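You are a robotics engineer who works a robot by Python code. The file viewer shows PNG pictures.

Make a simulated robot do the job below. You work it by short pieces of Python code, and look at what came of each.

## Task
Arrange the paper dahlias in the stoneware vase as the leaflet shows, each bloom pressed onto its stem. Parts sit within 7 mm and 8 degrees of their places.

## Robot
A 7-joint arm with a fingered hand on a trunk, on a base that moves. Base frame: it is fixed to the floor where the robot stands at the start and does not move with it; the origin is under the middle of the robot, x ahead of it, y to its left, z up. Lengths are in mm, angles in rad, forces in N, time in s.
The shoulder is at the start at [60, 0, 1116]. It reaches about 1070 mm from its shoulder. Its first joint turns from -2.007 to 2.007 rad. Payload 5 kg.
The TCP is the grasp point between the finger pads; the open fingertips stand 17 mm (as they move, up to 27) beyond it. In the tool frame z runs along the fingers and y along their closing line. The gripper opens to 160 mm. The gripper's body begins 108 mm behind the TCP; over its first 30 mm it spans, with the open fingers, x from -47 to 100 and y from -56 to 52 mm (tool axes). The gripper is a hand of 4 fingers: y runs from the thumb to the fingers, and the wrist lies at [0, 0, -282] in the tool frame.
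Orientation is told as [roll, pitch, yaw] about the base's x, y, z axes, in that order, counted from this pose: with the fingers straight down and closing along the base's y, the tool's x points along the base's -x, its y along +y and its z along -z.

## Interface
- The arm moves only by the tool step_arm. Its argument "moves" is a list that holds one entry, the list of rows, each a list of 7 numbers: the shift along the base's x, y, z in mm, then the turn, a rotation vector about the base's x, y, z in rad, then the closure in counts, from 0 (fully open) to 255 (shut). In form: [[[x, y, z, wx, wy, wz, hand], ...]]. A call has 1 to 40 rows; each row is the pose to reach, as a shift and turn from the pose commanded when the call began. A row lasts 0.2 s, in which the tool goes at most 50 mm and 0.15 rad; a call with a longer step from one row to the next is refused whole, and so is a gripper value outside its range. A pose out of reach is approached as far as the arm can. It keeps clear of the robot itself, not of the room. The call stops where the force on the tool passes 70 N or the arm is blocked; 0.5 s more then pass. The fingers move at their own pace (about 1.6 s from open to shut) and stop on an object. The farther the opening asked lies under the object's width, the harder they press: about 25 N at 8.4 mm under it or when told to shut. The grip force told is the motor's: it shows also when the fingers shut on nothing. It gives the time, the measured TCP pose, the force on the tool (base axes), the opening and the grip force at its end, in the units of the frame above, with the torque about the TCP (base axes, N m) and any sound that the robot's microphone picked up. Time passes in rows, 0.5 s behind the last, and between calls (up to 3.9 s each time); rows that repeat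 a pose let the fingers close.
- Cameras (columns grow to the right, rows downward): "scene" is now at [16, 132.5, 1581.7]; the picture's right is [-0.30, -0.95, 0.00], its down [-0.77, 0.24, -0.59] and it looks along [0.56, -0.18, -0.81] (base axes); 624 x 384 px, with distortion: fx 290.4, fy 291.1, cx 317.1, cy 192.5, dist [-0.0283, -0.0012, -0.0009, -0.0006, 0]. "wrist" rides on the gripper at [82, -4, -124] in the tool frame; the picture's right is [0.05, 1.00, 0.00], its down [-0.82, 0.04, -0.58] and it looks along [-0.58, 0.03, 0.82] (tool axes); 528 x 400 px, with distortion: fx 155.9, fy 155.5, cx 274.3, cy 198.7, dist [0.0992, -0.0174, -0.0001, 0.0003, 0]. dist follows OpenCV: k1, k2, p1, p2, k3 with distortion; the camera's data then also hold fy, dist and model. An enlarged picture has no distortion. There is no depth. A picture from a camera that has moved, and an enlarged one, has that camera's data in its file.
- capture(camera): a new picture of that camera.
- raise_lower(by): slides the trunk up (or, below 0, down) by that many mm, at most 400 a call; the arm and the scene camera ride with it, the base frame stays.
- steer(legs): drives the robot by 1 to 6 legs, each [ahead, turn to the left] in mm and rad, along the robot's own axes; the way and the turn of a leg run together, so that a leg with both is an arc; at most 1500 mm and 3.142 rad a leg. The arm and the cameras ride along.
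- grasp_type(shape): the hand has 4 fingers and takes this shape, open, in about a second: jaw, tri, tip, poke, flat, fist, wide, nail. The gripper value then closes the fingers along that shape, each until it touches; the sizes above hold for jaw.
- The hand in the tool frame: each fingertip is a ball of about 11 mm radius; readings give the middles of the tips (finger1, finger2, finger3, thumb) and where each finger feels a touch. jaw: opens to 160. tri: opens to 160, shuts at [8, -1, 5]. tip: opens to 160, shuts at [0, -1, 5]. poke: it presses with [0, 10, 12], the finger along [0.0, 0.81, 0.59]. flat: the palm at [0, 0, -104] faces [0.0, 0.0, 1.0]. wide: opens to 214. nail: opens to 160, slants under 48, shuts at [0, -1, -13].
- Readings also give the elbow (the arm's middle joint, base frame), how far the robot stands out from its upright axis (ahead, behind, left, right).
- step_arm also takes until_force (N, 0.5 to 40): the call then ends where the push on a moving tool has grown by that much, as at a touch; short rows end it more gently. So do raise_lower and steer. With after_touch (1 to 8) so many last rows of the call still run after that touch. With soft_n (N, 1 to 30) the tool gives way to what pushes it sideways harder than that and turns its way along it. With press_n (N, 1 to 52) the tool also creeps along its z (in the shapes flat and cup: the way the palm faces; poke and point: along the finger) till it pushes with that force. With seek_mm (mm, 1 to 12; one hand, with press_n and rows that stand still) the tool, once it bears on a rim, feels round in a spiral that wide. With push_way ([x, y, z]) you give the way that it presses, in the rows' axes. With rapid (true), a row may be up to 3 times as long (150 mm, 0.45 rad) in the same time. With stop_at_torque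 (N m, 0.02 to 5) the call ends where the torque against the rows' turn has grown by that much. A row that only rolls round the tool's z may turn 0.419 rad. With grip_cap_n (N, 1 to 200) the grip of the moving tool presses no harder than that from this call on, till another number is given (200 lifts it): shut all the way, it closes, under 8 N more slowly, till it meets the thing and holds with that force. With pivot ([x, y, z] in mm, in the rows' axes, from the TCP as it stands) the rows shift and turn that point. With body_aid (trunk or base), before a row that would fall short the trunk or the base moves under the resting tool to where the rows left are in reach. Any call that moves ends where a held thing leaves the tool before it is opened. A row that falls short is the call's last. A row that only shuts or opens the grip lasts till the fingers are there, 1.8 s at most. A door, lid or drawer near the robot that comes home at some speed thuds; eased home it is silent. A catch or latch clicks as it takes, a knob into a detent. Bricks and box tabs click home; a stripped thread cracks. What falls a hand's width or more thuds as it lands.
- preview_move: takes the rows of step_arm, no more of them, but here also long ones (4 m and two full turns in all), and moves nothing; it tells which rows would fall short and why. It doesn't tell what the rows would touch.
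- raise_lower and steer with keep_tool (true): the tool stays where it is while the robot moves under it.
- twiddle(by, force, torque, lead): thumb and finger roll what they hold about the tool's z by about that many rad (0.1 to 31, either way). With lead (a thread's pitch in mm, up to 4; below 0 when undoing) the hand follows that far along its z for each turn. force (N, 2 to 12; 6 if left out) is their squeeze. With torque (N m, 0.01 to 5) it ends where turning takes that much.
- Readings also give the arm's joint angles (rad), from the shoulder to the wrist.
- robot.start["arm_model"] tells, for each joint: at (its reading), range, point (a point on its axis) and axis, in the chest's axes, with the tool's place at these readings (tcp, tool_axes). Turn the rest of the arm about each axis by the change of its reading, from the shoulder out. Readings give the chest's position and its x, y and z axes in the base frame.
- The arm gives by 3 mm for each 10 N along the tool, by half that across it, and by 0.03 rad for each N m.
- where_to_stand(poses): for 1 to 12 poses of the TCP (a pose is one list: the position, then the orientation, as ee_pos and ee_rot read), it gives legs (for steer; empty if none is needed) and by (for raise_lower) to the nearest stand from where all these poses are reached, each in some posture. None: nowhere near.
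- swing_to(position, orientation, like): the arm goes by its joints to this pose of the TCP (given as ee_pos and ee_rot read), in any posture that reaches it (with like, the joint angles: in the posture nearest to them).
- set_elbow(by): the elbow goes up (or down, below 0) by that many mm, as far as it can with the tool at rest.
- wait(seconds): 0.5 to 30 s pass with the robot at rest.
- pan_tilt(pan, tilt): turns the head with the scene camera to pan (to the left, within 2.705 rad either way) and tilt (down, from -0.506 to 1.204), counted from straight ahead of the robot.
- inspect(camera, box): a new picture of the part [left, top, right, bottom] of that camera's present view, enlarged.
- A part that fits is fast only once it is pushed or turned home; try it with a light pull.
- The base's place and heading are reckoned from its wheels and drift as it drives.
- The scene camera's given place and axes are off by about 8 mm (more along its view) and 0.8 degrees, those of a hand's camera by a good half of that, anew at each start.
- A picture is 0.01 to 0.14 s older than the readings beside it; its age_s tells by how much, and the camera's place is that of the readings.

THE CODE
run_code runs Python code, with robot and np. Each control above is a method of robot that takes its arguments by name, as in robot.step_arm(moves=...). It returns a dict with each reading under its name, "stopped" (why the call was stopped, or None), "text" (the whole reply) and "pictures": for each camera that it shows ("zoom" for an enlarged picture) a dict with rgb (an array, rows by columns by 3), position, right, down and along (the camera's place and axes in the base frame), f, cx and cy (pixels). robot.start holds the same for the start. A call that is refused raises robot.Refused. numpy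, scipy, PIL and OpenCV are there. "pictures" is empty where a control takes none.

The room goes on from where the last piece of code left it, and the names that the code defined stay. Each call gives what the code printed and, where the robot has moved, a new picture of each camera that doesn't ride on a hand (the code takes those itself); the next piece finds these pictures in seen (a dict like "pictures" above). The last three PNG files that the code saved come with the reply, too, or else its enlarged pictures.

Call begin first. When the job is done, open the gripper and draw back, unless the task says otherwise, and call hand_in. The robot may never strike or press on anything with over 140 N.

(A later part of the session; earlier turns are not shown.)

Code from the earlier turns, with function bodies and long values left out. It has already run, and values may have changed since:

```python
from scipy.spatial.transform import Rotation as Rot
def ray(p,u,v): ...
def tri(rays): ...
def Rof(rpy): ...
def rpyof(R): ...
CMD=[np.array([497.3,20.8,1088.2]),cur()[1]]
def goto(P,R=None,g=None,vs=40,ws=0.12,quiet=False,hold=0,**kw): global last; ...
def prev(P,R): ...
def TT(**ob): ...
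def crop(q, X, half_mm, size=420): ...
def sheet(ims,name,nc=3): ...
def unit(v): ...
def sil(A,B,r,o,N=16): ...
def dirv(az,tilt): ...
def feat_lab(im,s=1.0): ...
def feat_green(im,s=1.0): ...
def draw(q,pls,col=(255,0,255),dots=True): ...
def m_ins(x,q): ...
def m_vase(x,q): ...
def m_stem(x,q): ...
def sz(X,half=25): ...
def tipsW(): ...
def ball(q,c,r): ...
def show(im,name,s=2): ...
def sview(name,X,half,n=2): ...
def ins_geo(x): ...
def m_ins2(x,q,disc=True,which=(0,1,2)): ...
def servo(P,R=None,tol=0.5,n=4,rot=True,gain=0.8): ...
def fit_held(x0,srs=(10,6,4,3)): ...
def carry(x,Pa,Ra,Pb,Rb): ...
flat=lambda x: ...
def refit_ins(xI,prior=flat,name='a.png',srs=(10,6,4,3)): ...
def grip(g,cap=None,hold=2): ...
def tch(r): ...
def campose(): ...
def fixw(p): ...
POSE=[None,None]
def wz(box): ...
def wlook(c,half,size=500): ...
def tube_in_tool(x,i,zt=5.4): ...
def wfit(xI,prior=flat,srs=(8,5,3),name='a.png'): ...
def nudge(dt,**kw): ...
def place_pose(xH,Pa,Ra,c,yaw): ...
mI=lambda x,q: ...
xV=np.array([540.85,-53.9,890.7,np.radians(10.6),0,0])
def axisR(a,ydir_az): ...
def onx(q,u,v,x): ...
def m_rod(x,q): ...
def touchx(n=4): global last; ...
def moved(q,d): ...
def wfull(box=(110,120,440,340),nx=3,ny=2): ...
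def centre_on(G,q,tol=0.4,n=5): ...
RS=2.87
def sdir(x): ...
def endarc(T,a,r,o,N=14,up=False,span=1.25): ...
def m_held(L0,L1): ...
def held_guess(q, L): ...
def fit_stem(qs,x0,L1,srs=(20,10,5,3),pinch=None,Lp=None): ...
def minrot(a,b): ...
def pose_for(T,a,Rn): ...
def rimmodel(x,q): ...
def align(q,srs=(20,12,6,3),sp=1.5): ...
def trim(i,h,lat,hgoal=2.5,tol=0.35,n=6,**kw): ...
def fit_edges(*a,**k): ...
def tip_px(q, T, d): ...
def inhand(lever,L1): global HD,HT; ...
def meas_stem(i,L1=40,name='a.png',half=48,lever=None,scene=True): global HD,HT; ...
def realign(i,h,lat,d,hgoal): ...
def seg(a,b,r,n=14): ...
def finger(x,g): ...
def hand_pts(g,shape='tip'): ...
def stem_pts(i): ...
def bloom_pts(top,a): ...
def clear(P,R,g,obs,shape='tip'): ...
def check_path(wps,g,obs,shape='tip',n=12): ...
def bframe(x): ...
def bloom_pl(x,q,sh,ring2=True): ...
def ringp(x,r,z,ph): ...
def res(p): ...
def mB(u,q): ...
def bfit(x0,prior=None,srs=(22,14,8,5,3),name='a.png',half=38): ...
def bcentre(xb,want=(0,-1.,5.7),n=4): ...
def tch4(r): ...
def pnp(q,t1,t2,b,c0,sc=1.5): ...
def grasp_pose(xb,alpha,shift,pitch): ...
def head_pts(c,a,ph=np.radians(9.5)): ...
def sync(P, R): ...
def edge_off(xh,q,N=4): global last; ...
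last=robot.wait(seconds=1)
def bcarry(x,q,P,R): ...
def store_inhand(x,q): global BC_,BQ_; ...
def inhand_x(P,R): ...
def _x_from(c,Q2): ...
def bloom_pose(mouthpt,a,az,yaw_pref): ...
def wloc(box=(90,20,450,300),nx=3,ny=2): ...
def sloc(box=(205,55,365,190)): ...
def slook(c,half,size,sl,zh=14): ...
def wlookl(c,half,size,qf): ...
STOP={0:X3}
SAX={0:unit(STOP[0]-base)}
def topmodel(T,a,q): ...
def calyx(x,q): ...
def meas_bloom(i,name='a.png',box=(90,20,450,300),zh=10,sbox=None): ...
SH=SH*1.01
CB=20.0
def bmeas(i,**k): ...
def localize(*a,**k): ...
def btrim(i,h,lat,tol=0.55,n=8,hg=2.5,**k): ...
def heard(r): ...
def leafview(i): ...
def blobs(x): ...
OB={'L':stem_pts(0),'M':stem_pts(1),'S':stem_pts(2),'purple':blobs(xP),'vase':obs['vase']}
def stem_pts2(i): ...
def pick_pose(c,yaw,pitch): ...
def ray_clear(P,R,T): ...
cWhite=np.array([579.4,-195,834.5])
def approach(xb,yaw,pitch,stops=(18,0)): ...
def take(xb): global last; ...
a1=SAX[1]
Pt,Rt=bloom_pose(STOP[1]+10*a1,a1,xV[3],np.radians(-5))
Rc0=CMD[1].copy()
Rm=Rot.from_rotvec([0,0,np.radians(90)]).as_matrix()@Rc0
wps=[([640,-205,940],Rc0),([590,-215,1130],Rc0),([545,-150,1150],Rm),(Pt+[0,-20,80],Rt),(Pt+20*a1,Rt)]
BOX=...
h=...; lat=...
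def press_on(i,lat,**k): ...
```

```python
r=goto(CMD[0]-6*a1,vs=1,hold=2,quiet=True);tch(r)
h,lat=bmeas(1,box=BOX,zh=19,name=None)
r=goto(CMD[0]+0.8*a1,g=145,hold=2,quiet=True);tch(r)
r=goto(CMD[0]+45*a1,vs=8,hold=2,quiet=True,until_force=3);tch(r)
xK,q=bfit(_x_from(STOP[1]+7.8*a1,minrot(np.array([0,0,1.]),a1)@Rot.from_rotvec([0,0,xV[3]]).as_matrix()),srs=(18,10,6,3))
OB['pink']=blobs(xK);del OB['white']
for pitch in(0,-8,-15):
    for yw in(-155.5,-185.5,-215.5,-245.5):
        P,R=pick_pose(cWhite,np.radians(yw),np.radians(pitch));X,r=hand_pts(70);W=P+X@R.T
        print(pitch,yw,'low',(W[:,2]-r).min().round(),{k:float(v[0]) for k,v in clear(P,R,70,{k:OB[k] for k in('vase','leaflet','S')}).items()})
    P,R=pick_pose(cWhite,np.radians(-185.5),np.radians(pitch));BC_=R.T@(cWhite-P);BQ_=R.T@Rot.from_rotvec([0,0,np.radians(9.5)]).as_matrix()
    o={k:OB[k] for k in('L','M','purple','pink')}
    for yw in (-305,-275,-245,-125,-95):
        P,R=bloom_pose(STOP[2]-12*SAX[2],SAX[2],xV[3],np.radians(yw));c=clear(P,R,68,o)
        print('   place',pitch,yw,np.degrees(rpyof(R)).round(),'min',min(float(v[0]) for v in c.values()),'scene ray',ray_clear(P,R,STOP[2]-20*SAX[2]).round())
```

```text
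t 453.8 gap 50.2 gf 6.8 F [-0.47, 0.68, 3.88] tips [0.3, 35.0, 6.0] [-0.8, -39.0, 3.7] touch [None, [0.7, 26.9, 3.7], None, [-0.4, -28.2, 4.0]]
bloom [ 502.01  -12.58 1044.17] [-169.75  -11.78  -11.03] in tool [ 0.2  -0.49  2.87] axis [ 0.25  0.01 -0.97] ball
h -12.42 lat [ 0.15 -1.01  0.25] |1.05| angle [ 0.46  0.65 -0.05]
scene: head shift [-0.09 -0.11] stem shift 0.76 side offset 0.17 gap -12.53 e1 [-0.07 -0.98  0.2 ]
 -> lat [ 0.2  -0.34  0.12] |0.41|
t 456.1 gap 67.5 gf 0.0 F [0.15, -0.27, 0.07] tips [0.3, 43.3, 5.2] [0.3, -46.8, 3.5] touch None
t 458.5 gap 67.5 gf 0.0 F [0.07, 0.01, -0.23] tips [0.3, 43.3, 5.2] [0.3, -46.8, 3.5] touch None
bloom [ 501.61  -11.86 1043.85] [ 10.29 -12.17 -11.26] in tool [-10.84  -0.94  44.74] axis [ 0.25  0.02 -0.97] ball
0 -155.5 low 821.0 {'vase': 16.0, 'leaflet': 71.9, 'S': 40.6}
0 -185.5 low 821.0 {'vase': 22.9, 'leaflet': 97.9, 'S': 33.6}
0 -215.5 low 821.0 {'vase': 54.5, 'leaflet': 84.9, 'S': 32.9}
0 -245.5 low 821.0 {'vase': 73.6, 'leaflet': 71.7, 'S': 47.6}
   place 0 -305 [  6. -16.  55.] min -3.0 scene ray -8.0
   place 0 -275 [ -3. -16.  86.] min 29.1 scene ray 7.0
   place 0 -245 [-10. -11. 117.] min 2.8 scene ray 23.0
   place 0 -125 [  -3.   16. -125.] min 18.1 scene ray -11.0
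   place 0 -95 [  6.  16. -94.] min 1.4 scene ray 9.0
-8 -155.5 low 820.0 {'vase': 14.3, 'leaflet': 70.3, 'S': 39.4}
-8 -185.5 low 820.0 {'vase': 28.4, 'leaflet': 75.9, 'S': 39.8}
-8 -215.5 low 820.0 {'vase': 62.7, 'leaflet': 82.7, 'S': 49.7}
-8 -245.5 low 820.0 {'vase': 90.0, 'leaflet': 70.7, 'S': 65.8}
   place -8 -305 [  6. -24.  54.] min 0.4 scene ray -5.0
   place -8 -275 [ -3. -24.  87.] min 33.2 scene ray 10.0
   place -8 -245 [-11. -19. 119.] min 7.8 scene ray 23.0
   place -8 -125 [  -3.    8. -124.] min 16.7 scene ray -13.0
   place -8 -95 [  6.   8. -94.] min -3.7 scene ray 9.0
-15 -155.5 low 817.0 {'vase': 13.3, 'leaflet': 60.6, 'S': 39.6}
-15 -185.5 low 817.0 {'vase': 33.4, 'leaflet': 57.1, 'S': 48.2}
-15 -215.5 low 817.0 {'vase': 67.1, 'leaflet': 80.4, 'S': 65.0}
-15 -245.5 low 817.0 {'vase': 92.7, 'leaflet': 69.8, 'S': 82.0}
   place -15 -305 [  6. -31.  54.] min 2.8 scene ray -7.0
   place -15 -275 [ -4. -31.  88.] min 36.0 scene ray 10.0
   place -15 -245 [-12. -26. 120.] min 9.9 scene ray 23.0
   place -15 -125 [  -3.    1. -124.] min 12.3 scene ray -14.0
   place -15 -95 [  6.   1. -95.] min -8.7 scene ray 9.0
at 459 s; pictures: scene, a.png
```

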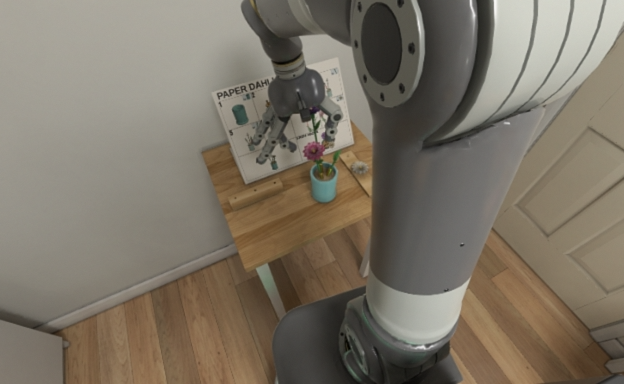

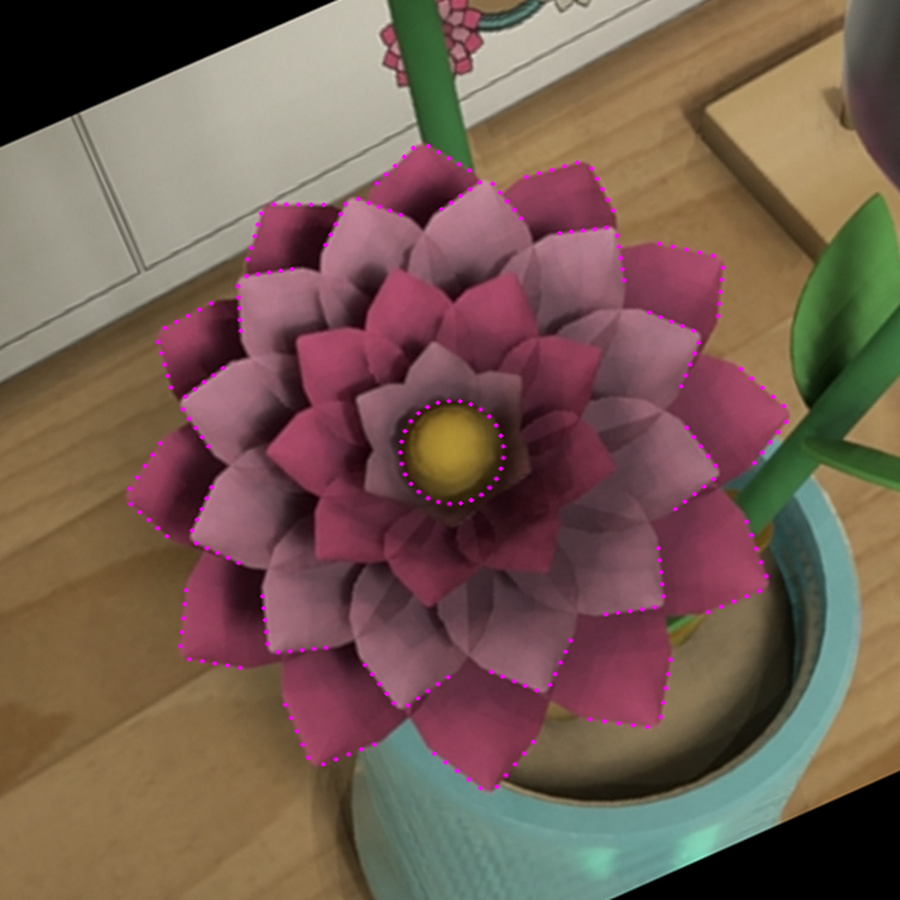

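```python
YW=np.radians(-215.5);P,R=pick_pose(cWhite,YW,0.)
wps=[([490,-15,1150],Rof([0,0,np.radians(-10)])),([510,-160,1150],Rof([0,0,np.radians(-110)])),([560,-225,1080],Rof([0,0,YW])),([580,-215,920],R),(P+[0,0,45],R)]
check_path(wps,72,OB)
for w_ in wps: goto(*w_,g=142,quiet=True,vs=30,hold=1)
xb,q=bfit(np.r_[cWhite-[0,0,1],np.radians(9.5),0,0],prior=flat,srs=(18,10,6,3))
```

```text
leg to [ 490  -15 1150] {'L': 97.8, 'M': 53.3, 'S': 97.5, 'purple': 76.9, 'vase': 171.7, 'leaflet': 227.5, 'pink': 29.7}
 leg to [ 510 -160 1150] {'L': 56.5, 'M': 95.1, 'S': 133.7, 'purple': 37.8, 'vase': 227.0, 'leaflet': 219.6, 'pink': 75.4}
 leg to [ 560 -225 1080] {'L': 94.5, 'M': 133.3, 'S': 104.1, 'purple': 81.5, 'vase': 184.1, 'leaflet': 224.3, 'pink': 109.8}
 leg to [ 580 -215  920] {'L': 71.8, 'M': 134.9, 'S': 68.9, 'purple': 74.4, 'vase': 83.4, 'leaflet': 125.5, 'pink': 124.2}
 leg to [ 579. -195.  884.] {'L': 60.5, 'M': 113.1, 'S': 42.0, 'purple': 71.0, 'vase': 60.3, 'leaflet': 105.3, 'pink': 106.0}
bloom [ 579.54 -193.59  833.68] [ 9.44 -0.   -0.  ] in tool [-1.25 -4.01 50.18] axis [-0.01  0.03 -1.  ] ball
at 470 s; pictures: scene, a.png
```

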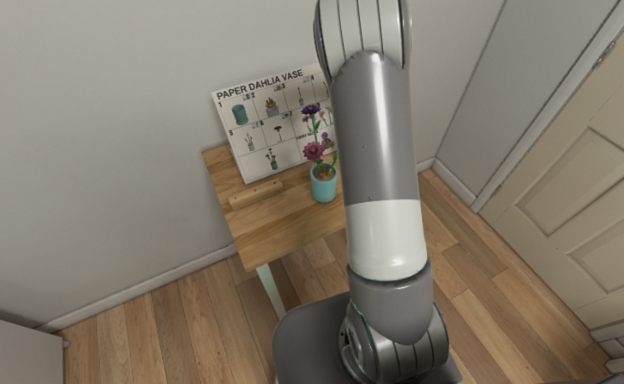

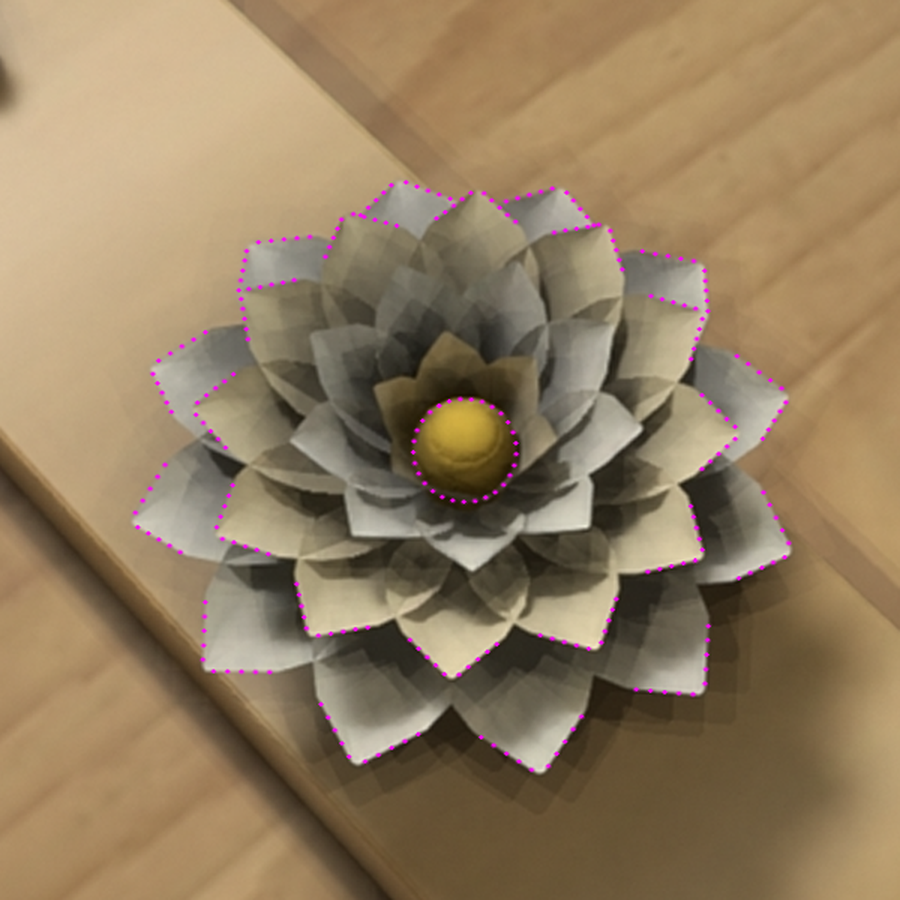

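```python
EDGE=1.1
xb,q=approach(xb,YW,0.);tch4(last)
P,R=pick_pose(xb[:3],YW,0.);d=P-POSE[0]
if abs(d[2])<0.8 and np.hypot(*d[:2])<1.3:
    xh,q,ok=take(xb);print(ok)
```

```text
bloom [ 579.7  -194.24  833.66] [ 9.44 -0.   -0.  ] in tool [-0.79  0.58 20.89] axis [ 0.    0.03 -1.  ] ball
bloom [ 579.66 -194.04  834.17] [ 9.45 -0.    0.  ] in tool [0.97 0.16 4.32] axis [ 0.    0.03 -1.  ] ball
to go [ 0.54 -0.93 -0.2 ]
bloom [ 578.64 -195.65  834.4 ] [ 9.52 -0.   -0.  ] in tool [-0.49  0.11  4.24] axis [-0.    0.02 -1.  ] ball
to go [-0.62 -0.   -0.13]
t 473.3 gap 70.6 gf 0.1 F [0.5, -0.34, 0.43] 
  tips [[30.1, 118.7, -9.9], [0.1, 45.5, 6.0], [-29.6, 125.4, -15.1], [0.4, -48.0, 3.3]] 
  touch None
t 475.7 gap 51.5 gf 4.4 F [-0.02, 0.0, 0.07] tips [0.2, 36.7, 6.2] [-0.4, -39.0, 4.2] touch [None, [0.2, 26.7, 5.6], None, [-0.8, -28.4, 4.7]]
t 476.7 gap 51.5 gf 4.5 F [-0.08, 0.12, -0.03] tips [0.2, 36.7, 6.2] [-0.4, -39.0, 4.2] touch [None, [0.9, 26.9, 6.5], None, [0.3, -28.6, 4.9]]
bloom [ 579.04 -195.18  834.89] [ 9.54 -0.17  0.1 ] in tool [-0.45 -0.64  3.68] axis [-0.    0.02 -1.  ] ball
t 478.8 gap 51.5 gf 4.0 F [-0.1, -0.26, -0.36] tips [0.2, 36.7, 6.2] [-0.4, -39.0, 4.2] touch [None, [-0.1, 26.6, 6.4], None, [-0.7, -28.2, 4.7]]
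touch [[-0.2, 27.0, 6.1], [-0.3, -28.0, 4.9]] edge above ball centres [-0.14 -0.63] edge vs tip plane [-1.92 -1.72]
t 479.6 gap 51.2 gf 6.7 F [0.0, -0.05, -0.18] tips [-0.5, 35.5, 5.9] [-0.4, -39.0, 4.2] touch [None, [-0.9, 27.2, 4.9], None, [0.6, -28.0, 4.9]]
t 480.7 gap 51.2 gf 6.6 F [-1.0, 1.0, 0.1] tips [-0.5, 35.5, 5.9] [-0.4, -39.0, 4.2] touch [None, [0.1, 26.9, 5.0], None, [0.3, -28.0, 4.8]]
bloom [ 578.31 -194.08  840.22] [ 9.47 -0.47  0.12] in tool [-0.45 -0.52  3.62] axis [-0.    0.01 -1.  ] ball
t 482.8 gap 51.2 gf 6.6 F [-0.12, -0.13, 0.21] tips [-0.5, 35.5, 5.9] [-0.4, -39.0, 4.2] touch [None, [-0.1, 27.0, 4.8], None, [-0.1, -28.3, 4.6]]
touch [[0.0, 27.1, 4.8], [0.1, -28.3, 4.9]] edge above ball centres [ 1.17 -0.69] edge vs tip plane [-0.85 -1.66]
t 484.2 gap 51.2 gf 6.4 F [0.5, -0.2, 0.6] tips [-0.5, 35.5, 5.9] [-0.4, -39.0, 4.2] touch [None, [0.4, 27.1, 5.6], None, [0.0, -28.2, 5.3]]
bloom [ 578.83 -194.93  854.04] [ 9.48 -0.4   0.22] in tool [-0.48 -0.51  3.65] axis [-0.    0.01 -1.  ] ball
True
at 484 s; pictures: scene, a.png
```

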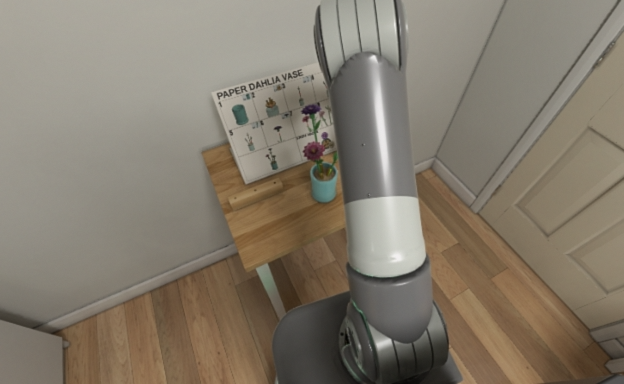

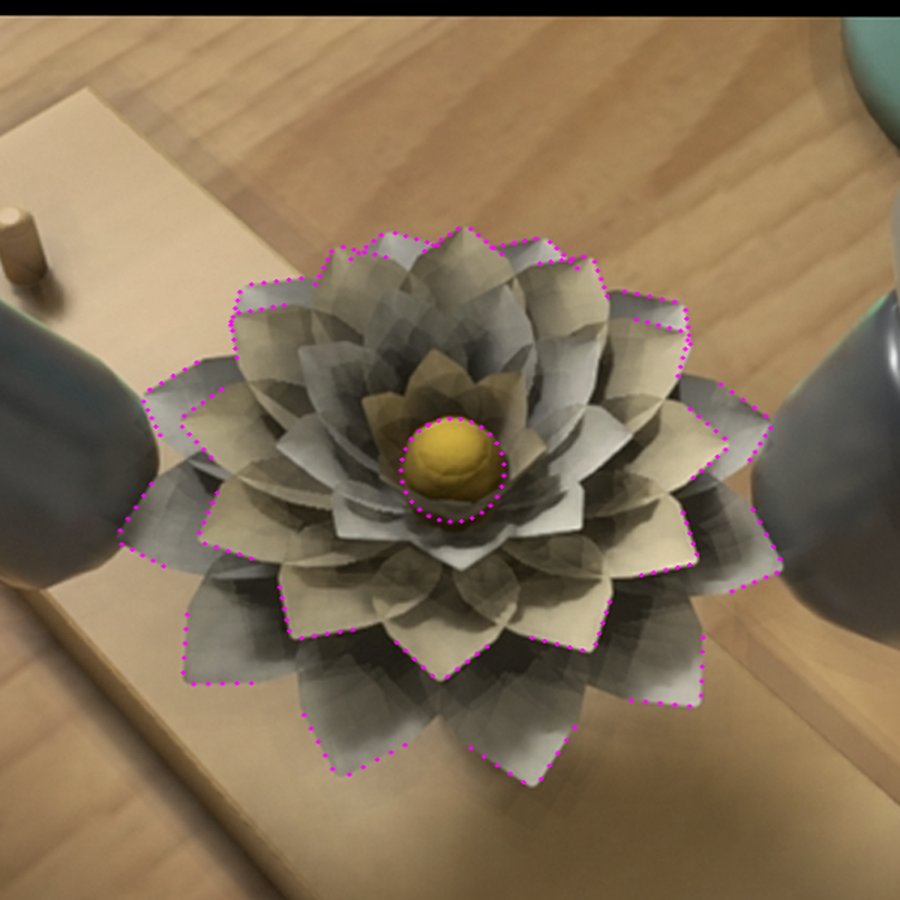

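```python
a2=SAX[2];Pt,Rt=bloom_pose(STOP[2]+10*a2,a2,xV[3],np.radians(-275));print(Pt,np.degrees(rpyof(Rt)))
wps=[([570,-215,930],CMD[1].copy()),([535,-205,1065],Rt),(Pt+32*a2,Rt),(Pt-22*a2,Rt)]
check_path(wps,52,OB)
for w_ in wps[:3]:
    t=prev(*w_)
    if not t.startswith('every'): print(t);break
    r=goto(*w_,vs=18,ws=0.1,quiet=True,hold=1);tch(r)
    if r['stopped']:break
print(last['joint angles'],last['elbow'])
BOX=(90,60,420,330);qf=wloc(BOX);print(qf.get('d'));show(qf,'b.png',1)
v=wlookl(STOP[2]-[0,0,4],14,500,qf);sl=sloc();s=slook(STOP[2]-[0,0,4],14,500,sl,9);print(sl.get('d'))
sheet([draw(q_,topmodel(STOP[2],a2,q_)) for q_ in(v,s)],'a.png',2)
```

```text
[ 522.56 -103.52 1029.84] [ -3.9  -16.    86.38]
 leg to [ 570 -215  930] {'L': 66.5, 'M': 106.6, 'S': 31.9, 'purple': 78.2, 'vase': 53.6, 'leaflet': 100.2, 'pink': 108.5}
 leg to [ 535 -205 1065] {'L': 84.0, 'M': 132.4, 'S': 62.8, 'purple': 84.7, 'vase': 86.7, 'leaflet': 145.5, 'pink': 120.4}
 leg to [ 519. -112. 1061.] {'L': 48.9, 'M': 67.1, 'S': 55.7, 'purple': 46.1, 'vase': 140.5, 'leaflet': 232.0, 'pink': 57.3}
 leg to [ 525.  -98. 1009.] {'L': 32.2, 'M': 43.3, 'S': 17.5, 'purple': 35.3, 'vase': 87.1, 'leaflet': 199.7, 'pink': 41.4}
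t 485.6 gap 51.2 gf 6.4 F [0.1, 0.0, -1.0] tips [-0.5, 35.5, 5.9] [-0.4, -39.0, 4.2] touch [None, [0.8, 26.8, 5.6], None, [-0.5, -27.7, 4.6]]
t 488.3 gap 51.2 gf 6.2 F [0.5, 0.6, -0.1] tips [-0.5, 35.5, 5.9] [-0.4, -39.0, 4.2] touch [None, [0.1, 26.5, 4.3], None, [0.5, -27.5, 5.2]]
t 490.0 gap 50.7 gf 6.5 F [0.4, 1.2, 0.0] tips [-0.5, 35.5, 5.9] [-0.4, -39.0, 4.2] touch [None, [-1.2, 27.6, 5.5], None, [0.3, -28.4, 4.7]]
[-0.169, 0.237, -0.658, 1.883, 0.066, 1.388, 2.14] [183.6, -4.8, 1486.0]
[ 0.08 -0.87 -0.61  0.57 -4.99 -0.91]
[-0.32  0.19  0.41  0.    0.16 -0.28]
at 490 s; pictures: scene, b.png, a.png
```

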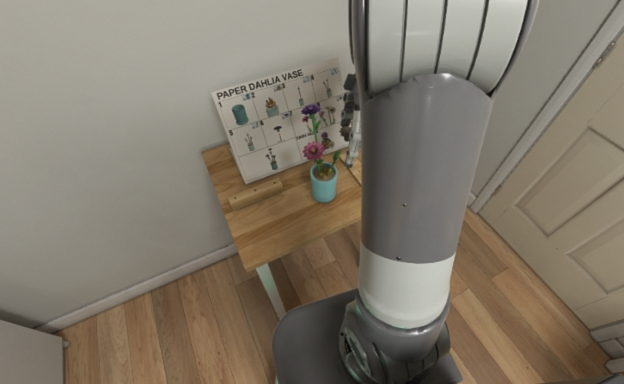

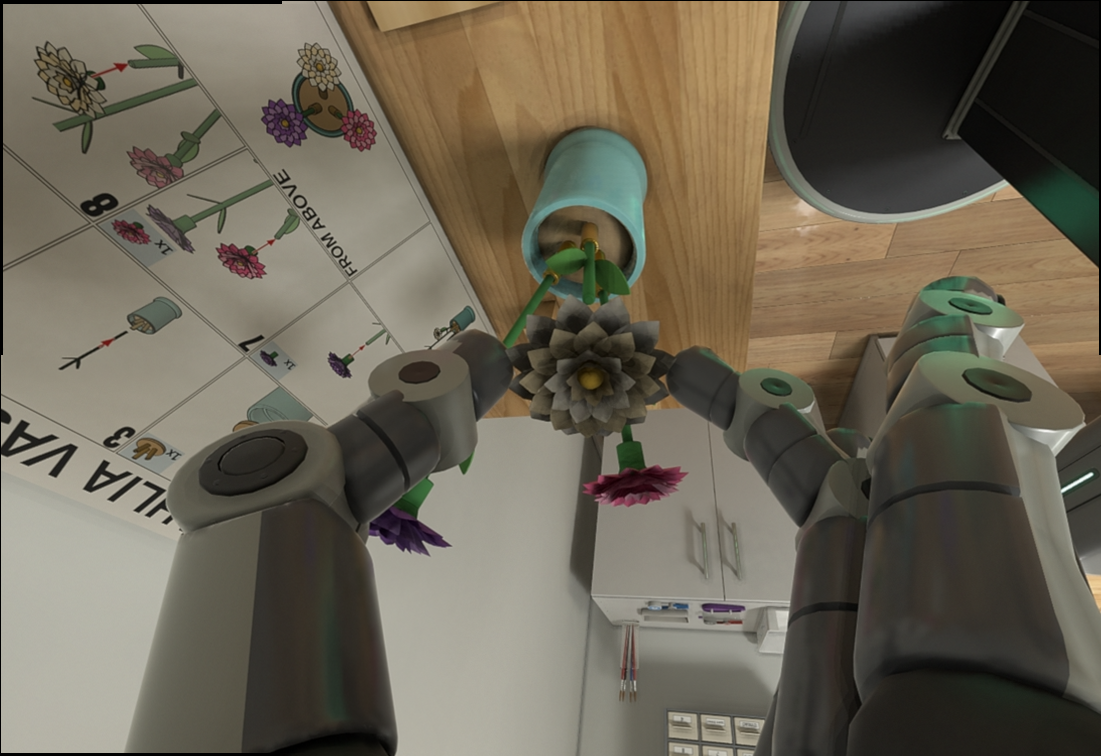

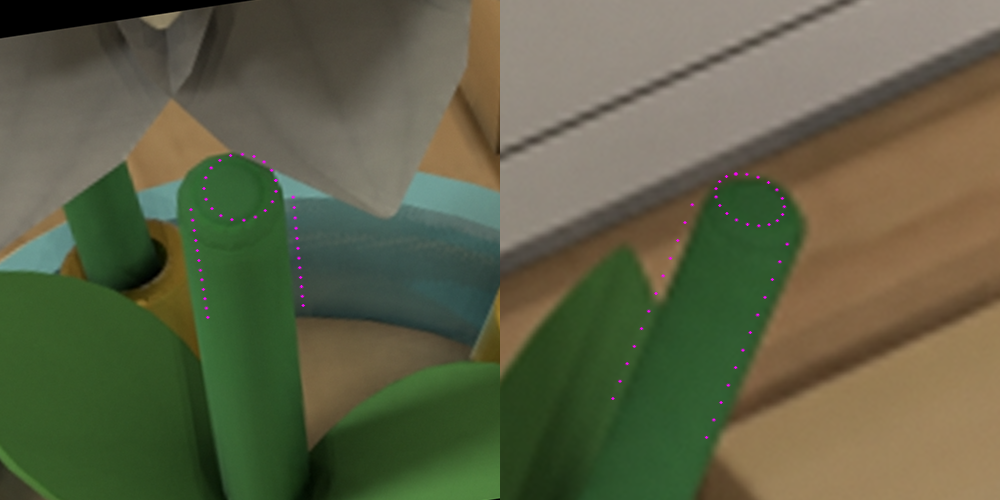

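```python
import inspect as _i
print(STOP[2],SAX[2],a2,Pt,CMD[0])
X=tri([ray(v,229,187),ray(s,259,201)])
print(X)
X0=tri([ray(v,240,188),ray(s,250,200)])
print(X0)
```

```text
[526.34 -94.11 997.75] [-0.1  -0.27  0.96] [-0.1  -0.27  0.96] [ 522.56 -103.52 1029.84] [ 519.44 -112.06 1060.52]
(array([525.68, -94.39, 998.13]), [0.025107437116082428, 0.02510743711633973])
(array([526.35, -94.15, 997.67]), [0.0029410878981254002, 0.0029410878982454834])
at 490 s; pictures: none, as the robot has not moved
```

```python
mouth,ax=ins_geo(xV)[0][2]
Xn=X[0]; d=Xn-STOP[2]; d=d-(d@a2)*a2
print('lateral shift',d)
STOP[2]=STOP[2]+d
SAX[2]=unit(STOP[2]-(mouth-16*ax)); print(SAX[2],a2)
a2=SAX[2]
r=goto(Pt+d+4*a2,Rt,vs=5,hold=2,until_force=3)
h,lat,n=meas_bloom(2,name='a.png',box=BOX,zh=19)
```

```text
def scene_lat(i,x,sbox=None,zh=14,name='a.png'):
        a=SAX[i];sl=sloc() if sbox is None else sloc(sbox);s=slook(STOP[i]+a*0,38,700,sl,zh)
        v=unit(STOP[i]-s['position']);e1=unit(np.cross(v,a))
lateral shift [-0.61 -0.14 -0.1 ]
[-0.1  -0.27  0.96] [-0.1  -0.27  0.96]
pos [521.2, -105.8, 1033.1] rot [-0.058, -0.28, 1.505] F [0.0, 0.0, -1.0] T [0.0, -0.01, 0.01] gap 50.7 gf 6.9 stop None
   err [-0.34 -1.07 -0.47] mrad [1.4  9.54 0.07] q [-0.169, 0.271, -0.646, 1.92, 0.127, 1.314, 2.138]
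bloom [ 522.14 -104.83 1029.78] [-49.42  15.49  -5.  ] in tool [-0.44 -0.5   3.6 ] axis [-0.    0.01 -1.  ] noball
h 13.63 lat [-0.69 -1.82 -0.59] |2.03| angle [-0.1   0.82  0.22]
at 492 s; pictures: scene, a.png
```

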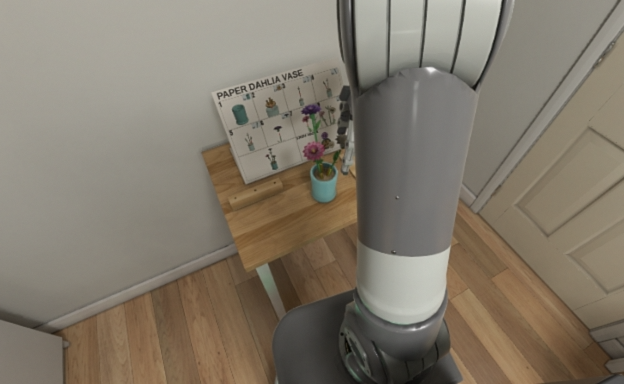

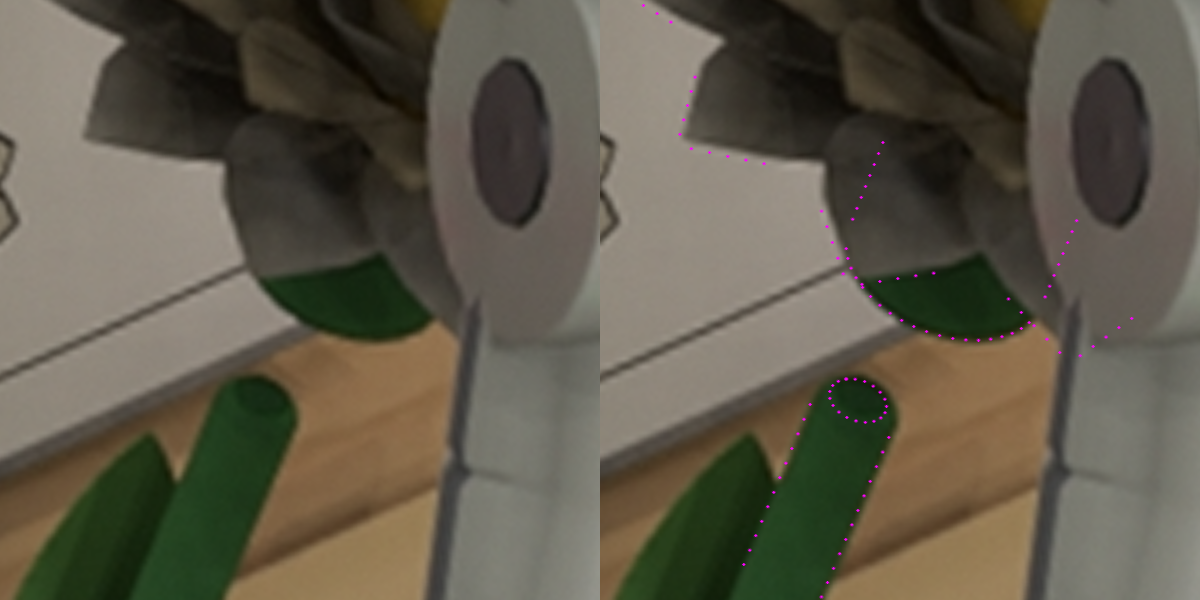

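```python
r=goto(CMD[0]-lat*0.85-(h-4)*a2,vs=3,hold=2,until_force=2)
h,lat=bmeas(2,box=BOX,zh=19)
```

```text
pos [523.5, -101.5, 1024.7] rot [-0.058, -0.28, 1.505] F [0.9, -1.0, 0.2] T [-0.01, 0.02, 0.02] gap 50.7 gf 6.4 stop None
   err [ 0.37 -0.9  -0.15] mrad [1.4  9.54 0.07] q [-0.173, 0.284, -0.641, 1.927, 0.15, 1.292, 2.14]
bloom [ 525.12 -100.26 1021.47] [-49.33  15.55  -5.04] in tool [-0.44 -0.5   3.6 ] axis [-0.    0.01 -1.  ] ball
h 3.95 lat [ 0.83 -0.75 -0.12] |1.13| angle [-0.06  0.87  0.24]
scene: head shift [0.18 0.35] stem shift 0.07 side offset 0.18 gap 4.30 e1 [-0.62 -0.74 -0.27]
 -> lat [ 0.78 -0.81 -0.14] |1.14|
at 493 s; pictures: scene, a.png
```

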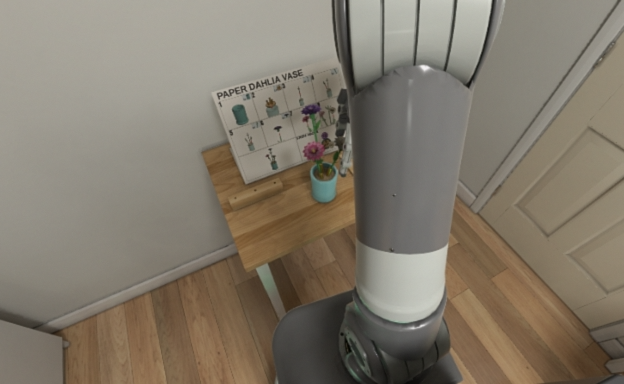

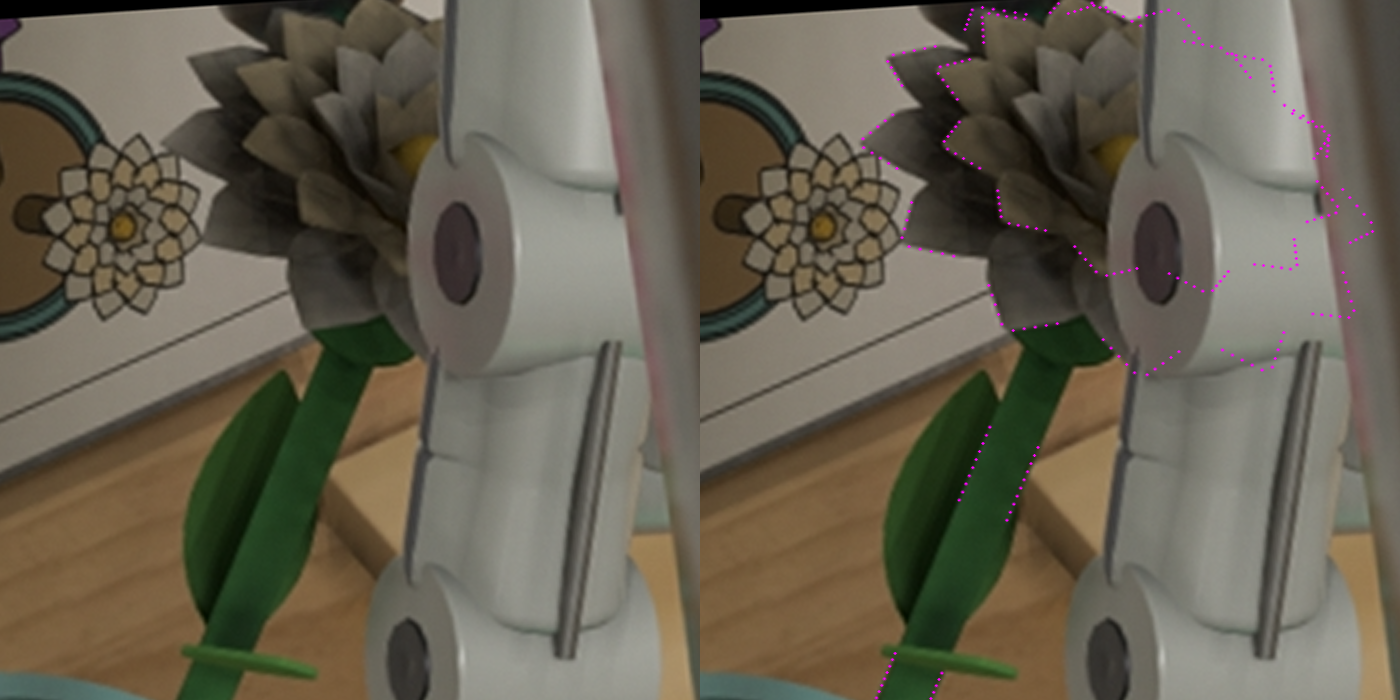

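```python
h,lat=btrim(2,h,lat,box=BOX,zh=19)
print(h,lat); tch(last)
```

```text
h 2.53 [0.26 0.9  0.28] |0.98|
h 2.46 [ 0.15 -0.03  0.01] |0.15|
2.4586163775283887 [ 0.15 -0.03  0.01]
t 494.7 gap 50.7 gf 6.2 F [-0.09, 0.14, -0.38] tips [-0.5, 35.5, 5.9] [-0.4, -39.0, 4.2] touch [None, [0.1, 26.8, 5.1], None, [-0.8, -28.3, 4.2]]
at 495 s; pictures: scene, a.png
```

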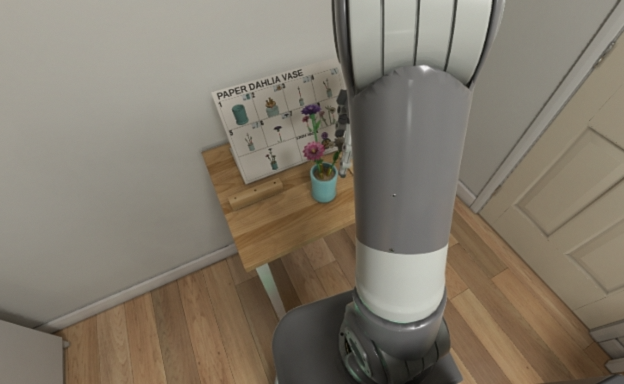

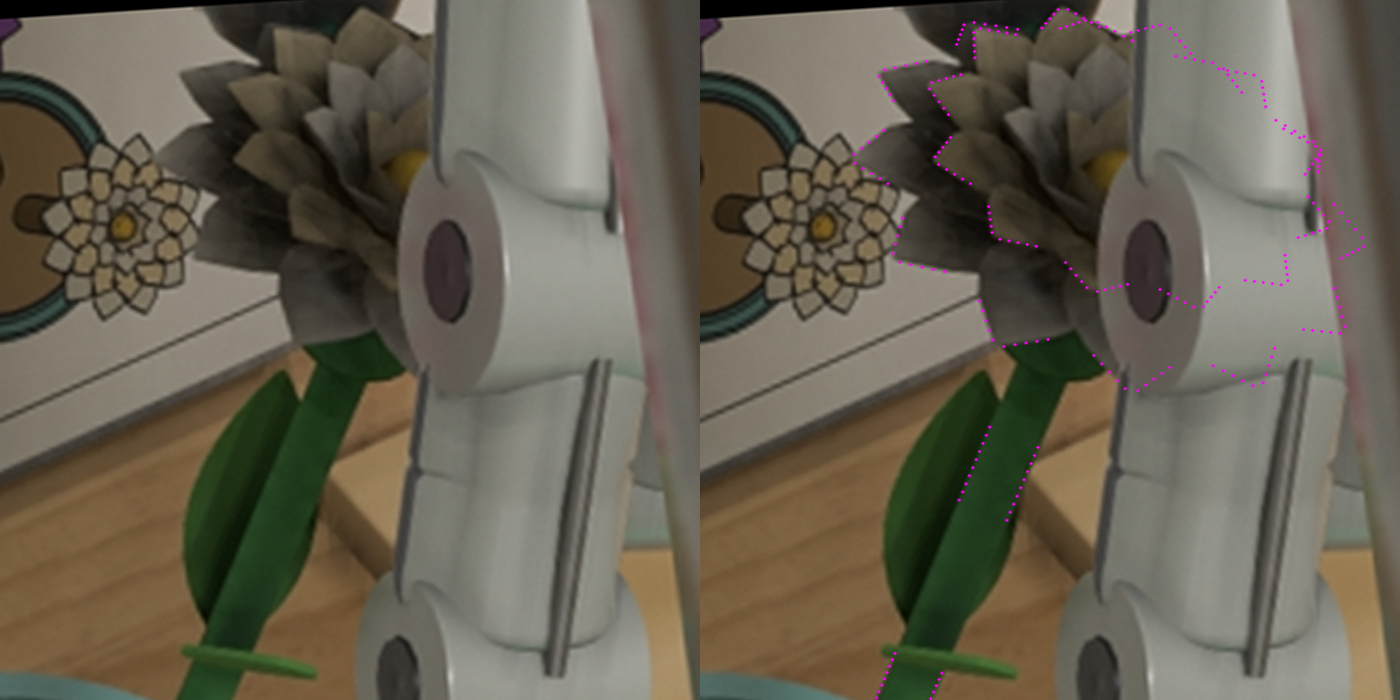

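```python
r=goto(CMD[0]-(h+5)*a2,vs=1,until_force=1.5,hold=1);tch(r);print(heard(r))
h,lat=bmeas(2,box=BOX,zh=19)
```

```text
pos [523.4, -100.9, 1016.7] rot [-0.058, -0.28, 1.505] F [0.0, 0.3, -0.4] T [0.01, -0.01, 0.0] gap 50.7 gf 6.3 stop None
   err [-0.16 -2.69  0.62] mrad [1.4  9.54 0.07] q [-0.173, 0.293, -0.635, 1.941, 0.169, 1.269, 2.14]
t 496.8 gap 50.7 gf 6.3 F [0.0, 0.3, -0.4] tips [-0.5, 35.5, 5.9] [-0.4, -39.0, 4.2] touch [None, [0.0, 27.3, 3.7], None, [0.5, -27.9, 4.6]]
[]
bloom [ 524.58  -98.7  1012.97] [-49.46  15.55  -5.13] in tool [-0.42 -0.5   3.59] axis [-0.    0.01 -1.  ] noball
h -4.63 lat [-0.34 -0.46 -0.17] |0.60| angle [-0.02  0.82  0.23]
scene: head shift [0.09 0.38] stem shift 0.19 side offset 0.49 gap -4.26 e1 [-0.62 -0.74 -0.27]
 -> lat [-0.28 -0.4  -0.14] |0.51|
at 497 s; pictures: scene, a.png
```

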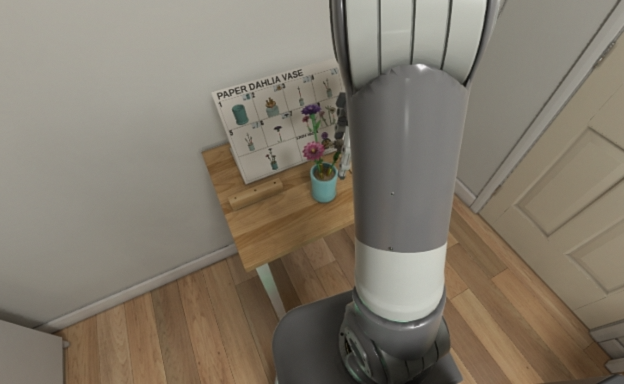

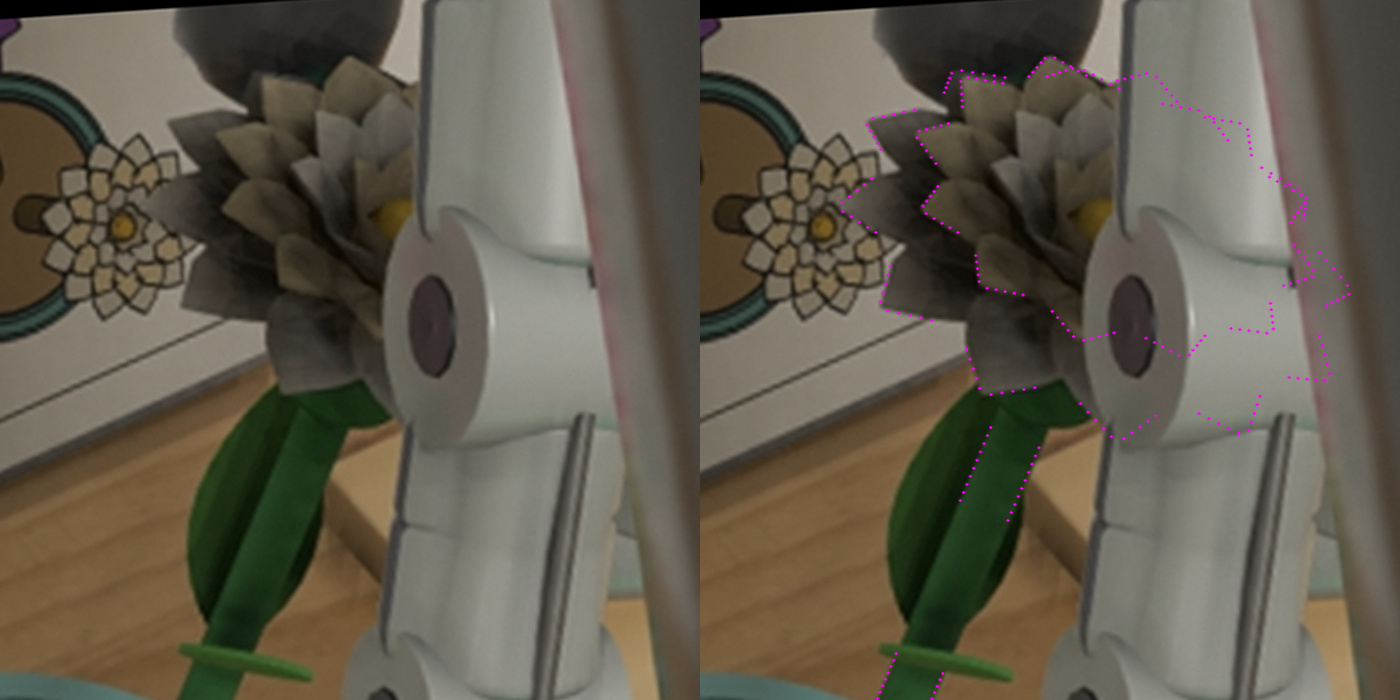

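```python
print(press_on(2,lat,box=BOX,zh=19))
```

```text
** CMD reset; stopped in row 11: the force on the tool changed by as much as was asked; the commanded pose now lies on the row's line, as far along as the tool got
pos [523.5, -97.6, 1009.1] rot [-0.058, -0.28, 1.505] F [0.1, -0.6, 1.8] T [0.0, -0.02, -0.01] gap 51.1 gf 6.7 stop stopped in row 11: the force on the tool changed by as much as was asked; the commanded pose now lies on the row's line, as far along as the tool got
   err [-1.69 -3.39  6.34] mrad [1.4  9.54 0.07] q [-0.173, 0.305, -0.632, 1.946, 0.185, 1.251, 2.138]
t 499.4 gap 51.1 gf 6.7 F [0.1, -0.6, 1.8] tips [-0.5, 35.5, 5.9] [-0.4, -39.0, 4.2] touch [None, [0.0, 26.4, 5.0], None, [0.6, -28.4, 3.8]]
['heard: snap']
bloom [ 525.55  -96.29 1005.41] [-49.42  15.68  -5.08] in tool [-0.42 -0.49  3.36] axis [ 0.    0.01 -1.  ] noball
h -11.41 lat [ 0.58 -0.84 -0.17] |1.03| angle [0.17 0.8  0.24]
scene: head shift [0.13 0.25] stem shift 0.35 side offset 0.09 gap -11.16 e1 [-0.62 -0.74 -0.27]
 -> lat [ 0.69 -0.71 -0.12] |1.00|
t 500.7 gap 51.1 gf 6.2 F [-0.23, -0.81, 2.65] tips [-0.5, 35.5, 5.9] [-0.4, -39.0, 4.2] touch [None, [0.4, 27.0, 4.9], None, [-0.1, -27.9, 4.6]]
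[]
bloom [ 526.01  -96.41 1007.05] [-49.52  15.26  -5.29] in tool [-0.41 -0.5   3.18] axis [-0.01  0.01 -1.  ] ball
h -11.48 lat [ 0.05 -0.09 -0.02] |0.10| angle [-0.25  0.63  0.15]
scene: head shift [0.16 0.25] stem shift 0.46 side offset -0.27 gap -11.23 e1 [-0.62 -0.74 -0.27]
 -> lat [0.2  0.09 0.05] |0.23|
t 502.5 gap 51.1 gf 6.2 F [-0.05, -0.15, -0.16] tips [-0.5, 35.5, 5.9] [-0.4, -39.0, 4.2] touch [None, [-0.3, 27.7, 4.9], None, [-0.2, -27.1, 5.4]]
[]
bloom [ 525.36  -96.79 1010.37] [-49.46  15.11  -5.06] in tool [-0.44 -0.51  3.56] axis [-0.01  0.01 -1.  ] ball
h -7.74 lat [0.31 0.37 0.14] |0.51| angle [-0.4   0.78  0.18]
scene: head shift [0.17 0.34] stem shift 0.15 side offset -0.48 gap -7.40 e1 [-0.62 -0.74 -0.27]
 -> lat [0.3  0.36 0.13] |0.49|
(np.float64(-11.354469416639304), np.float64(-7.5709068456712085))
at 503 s; pictures: scene, a.png, b.png
```

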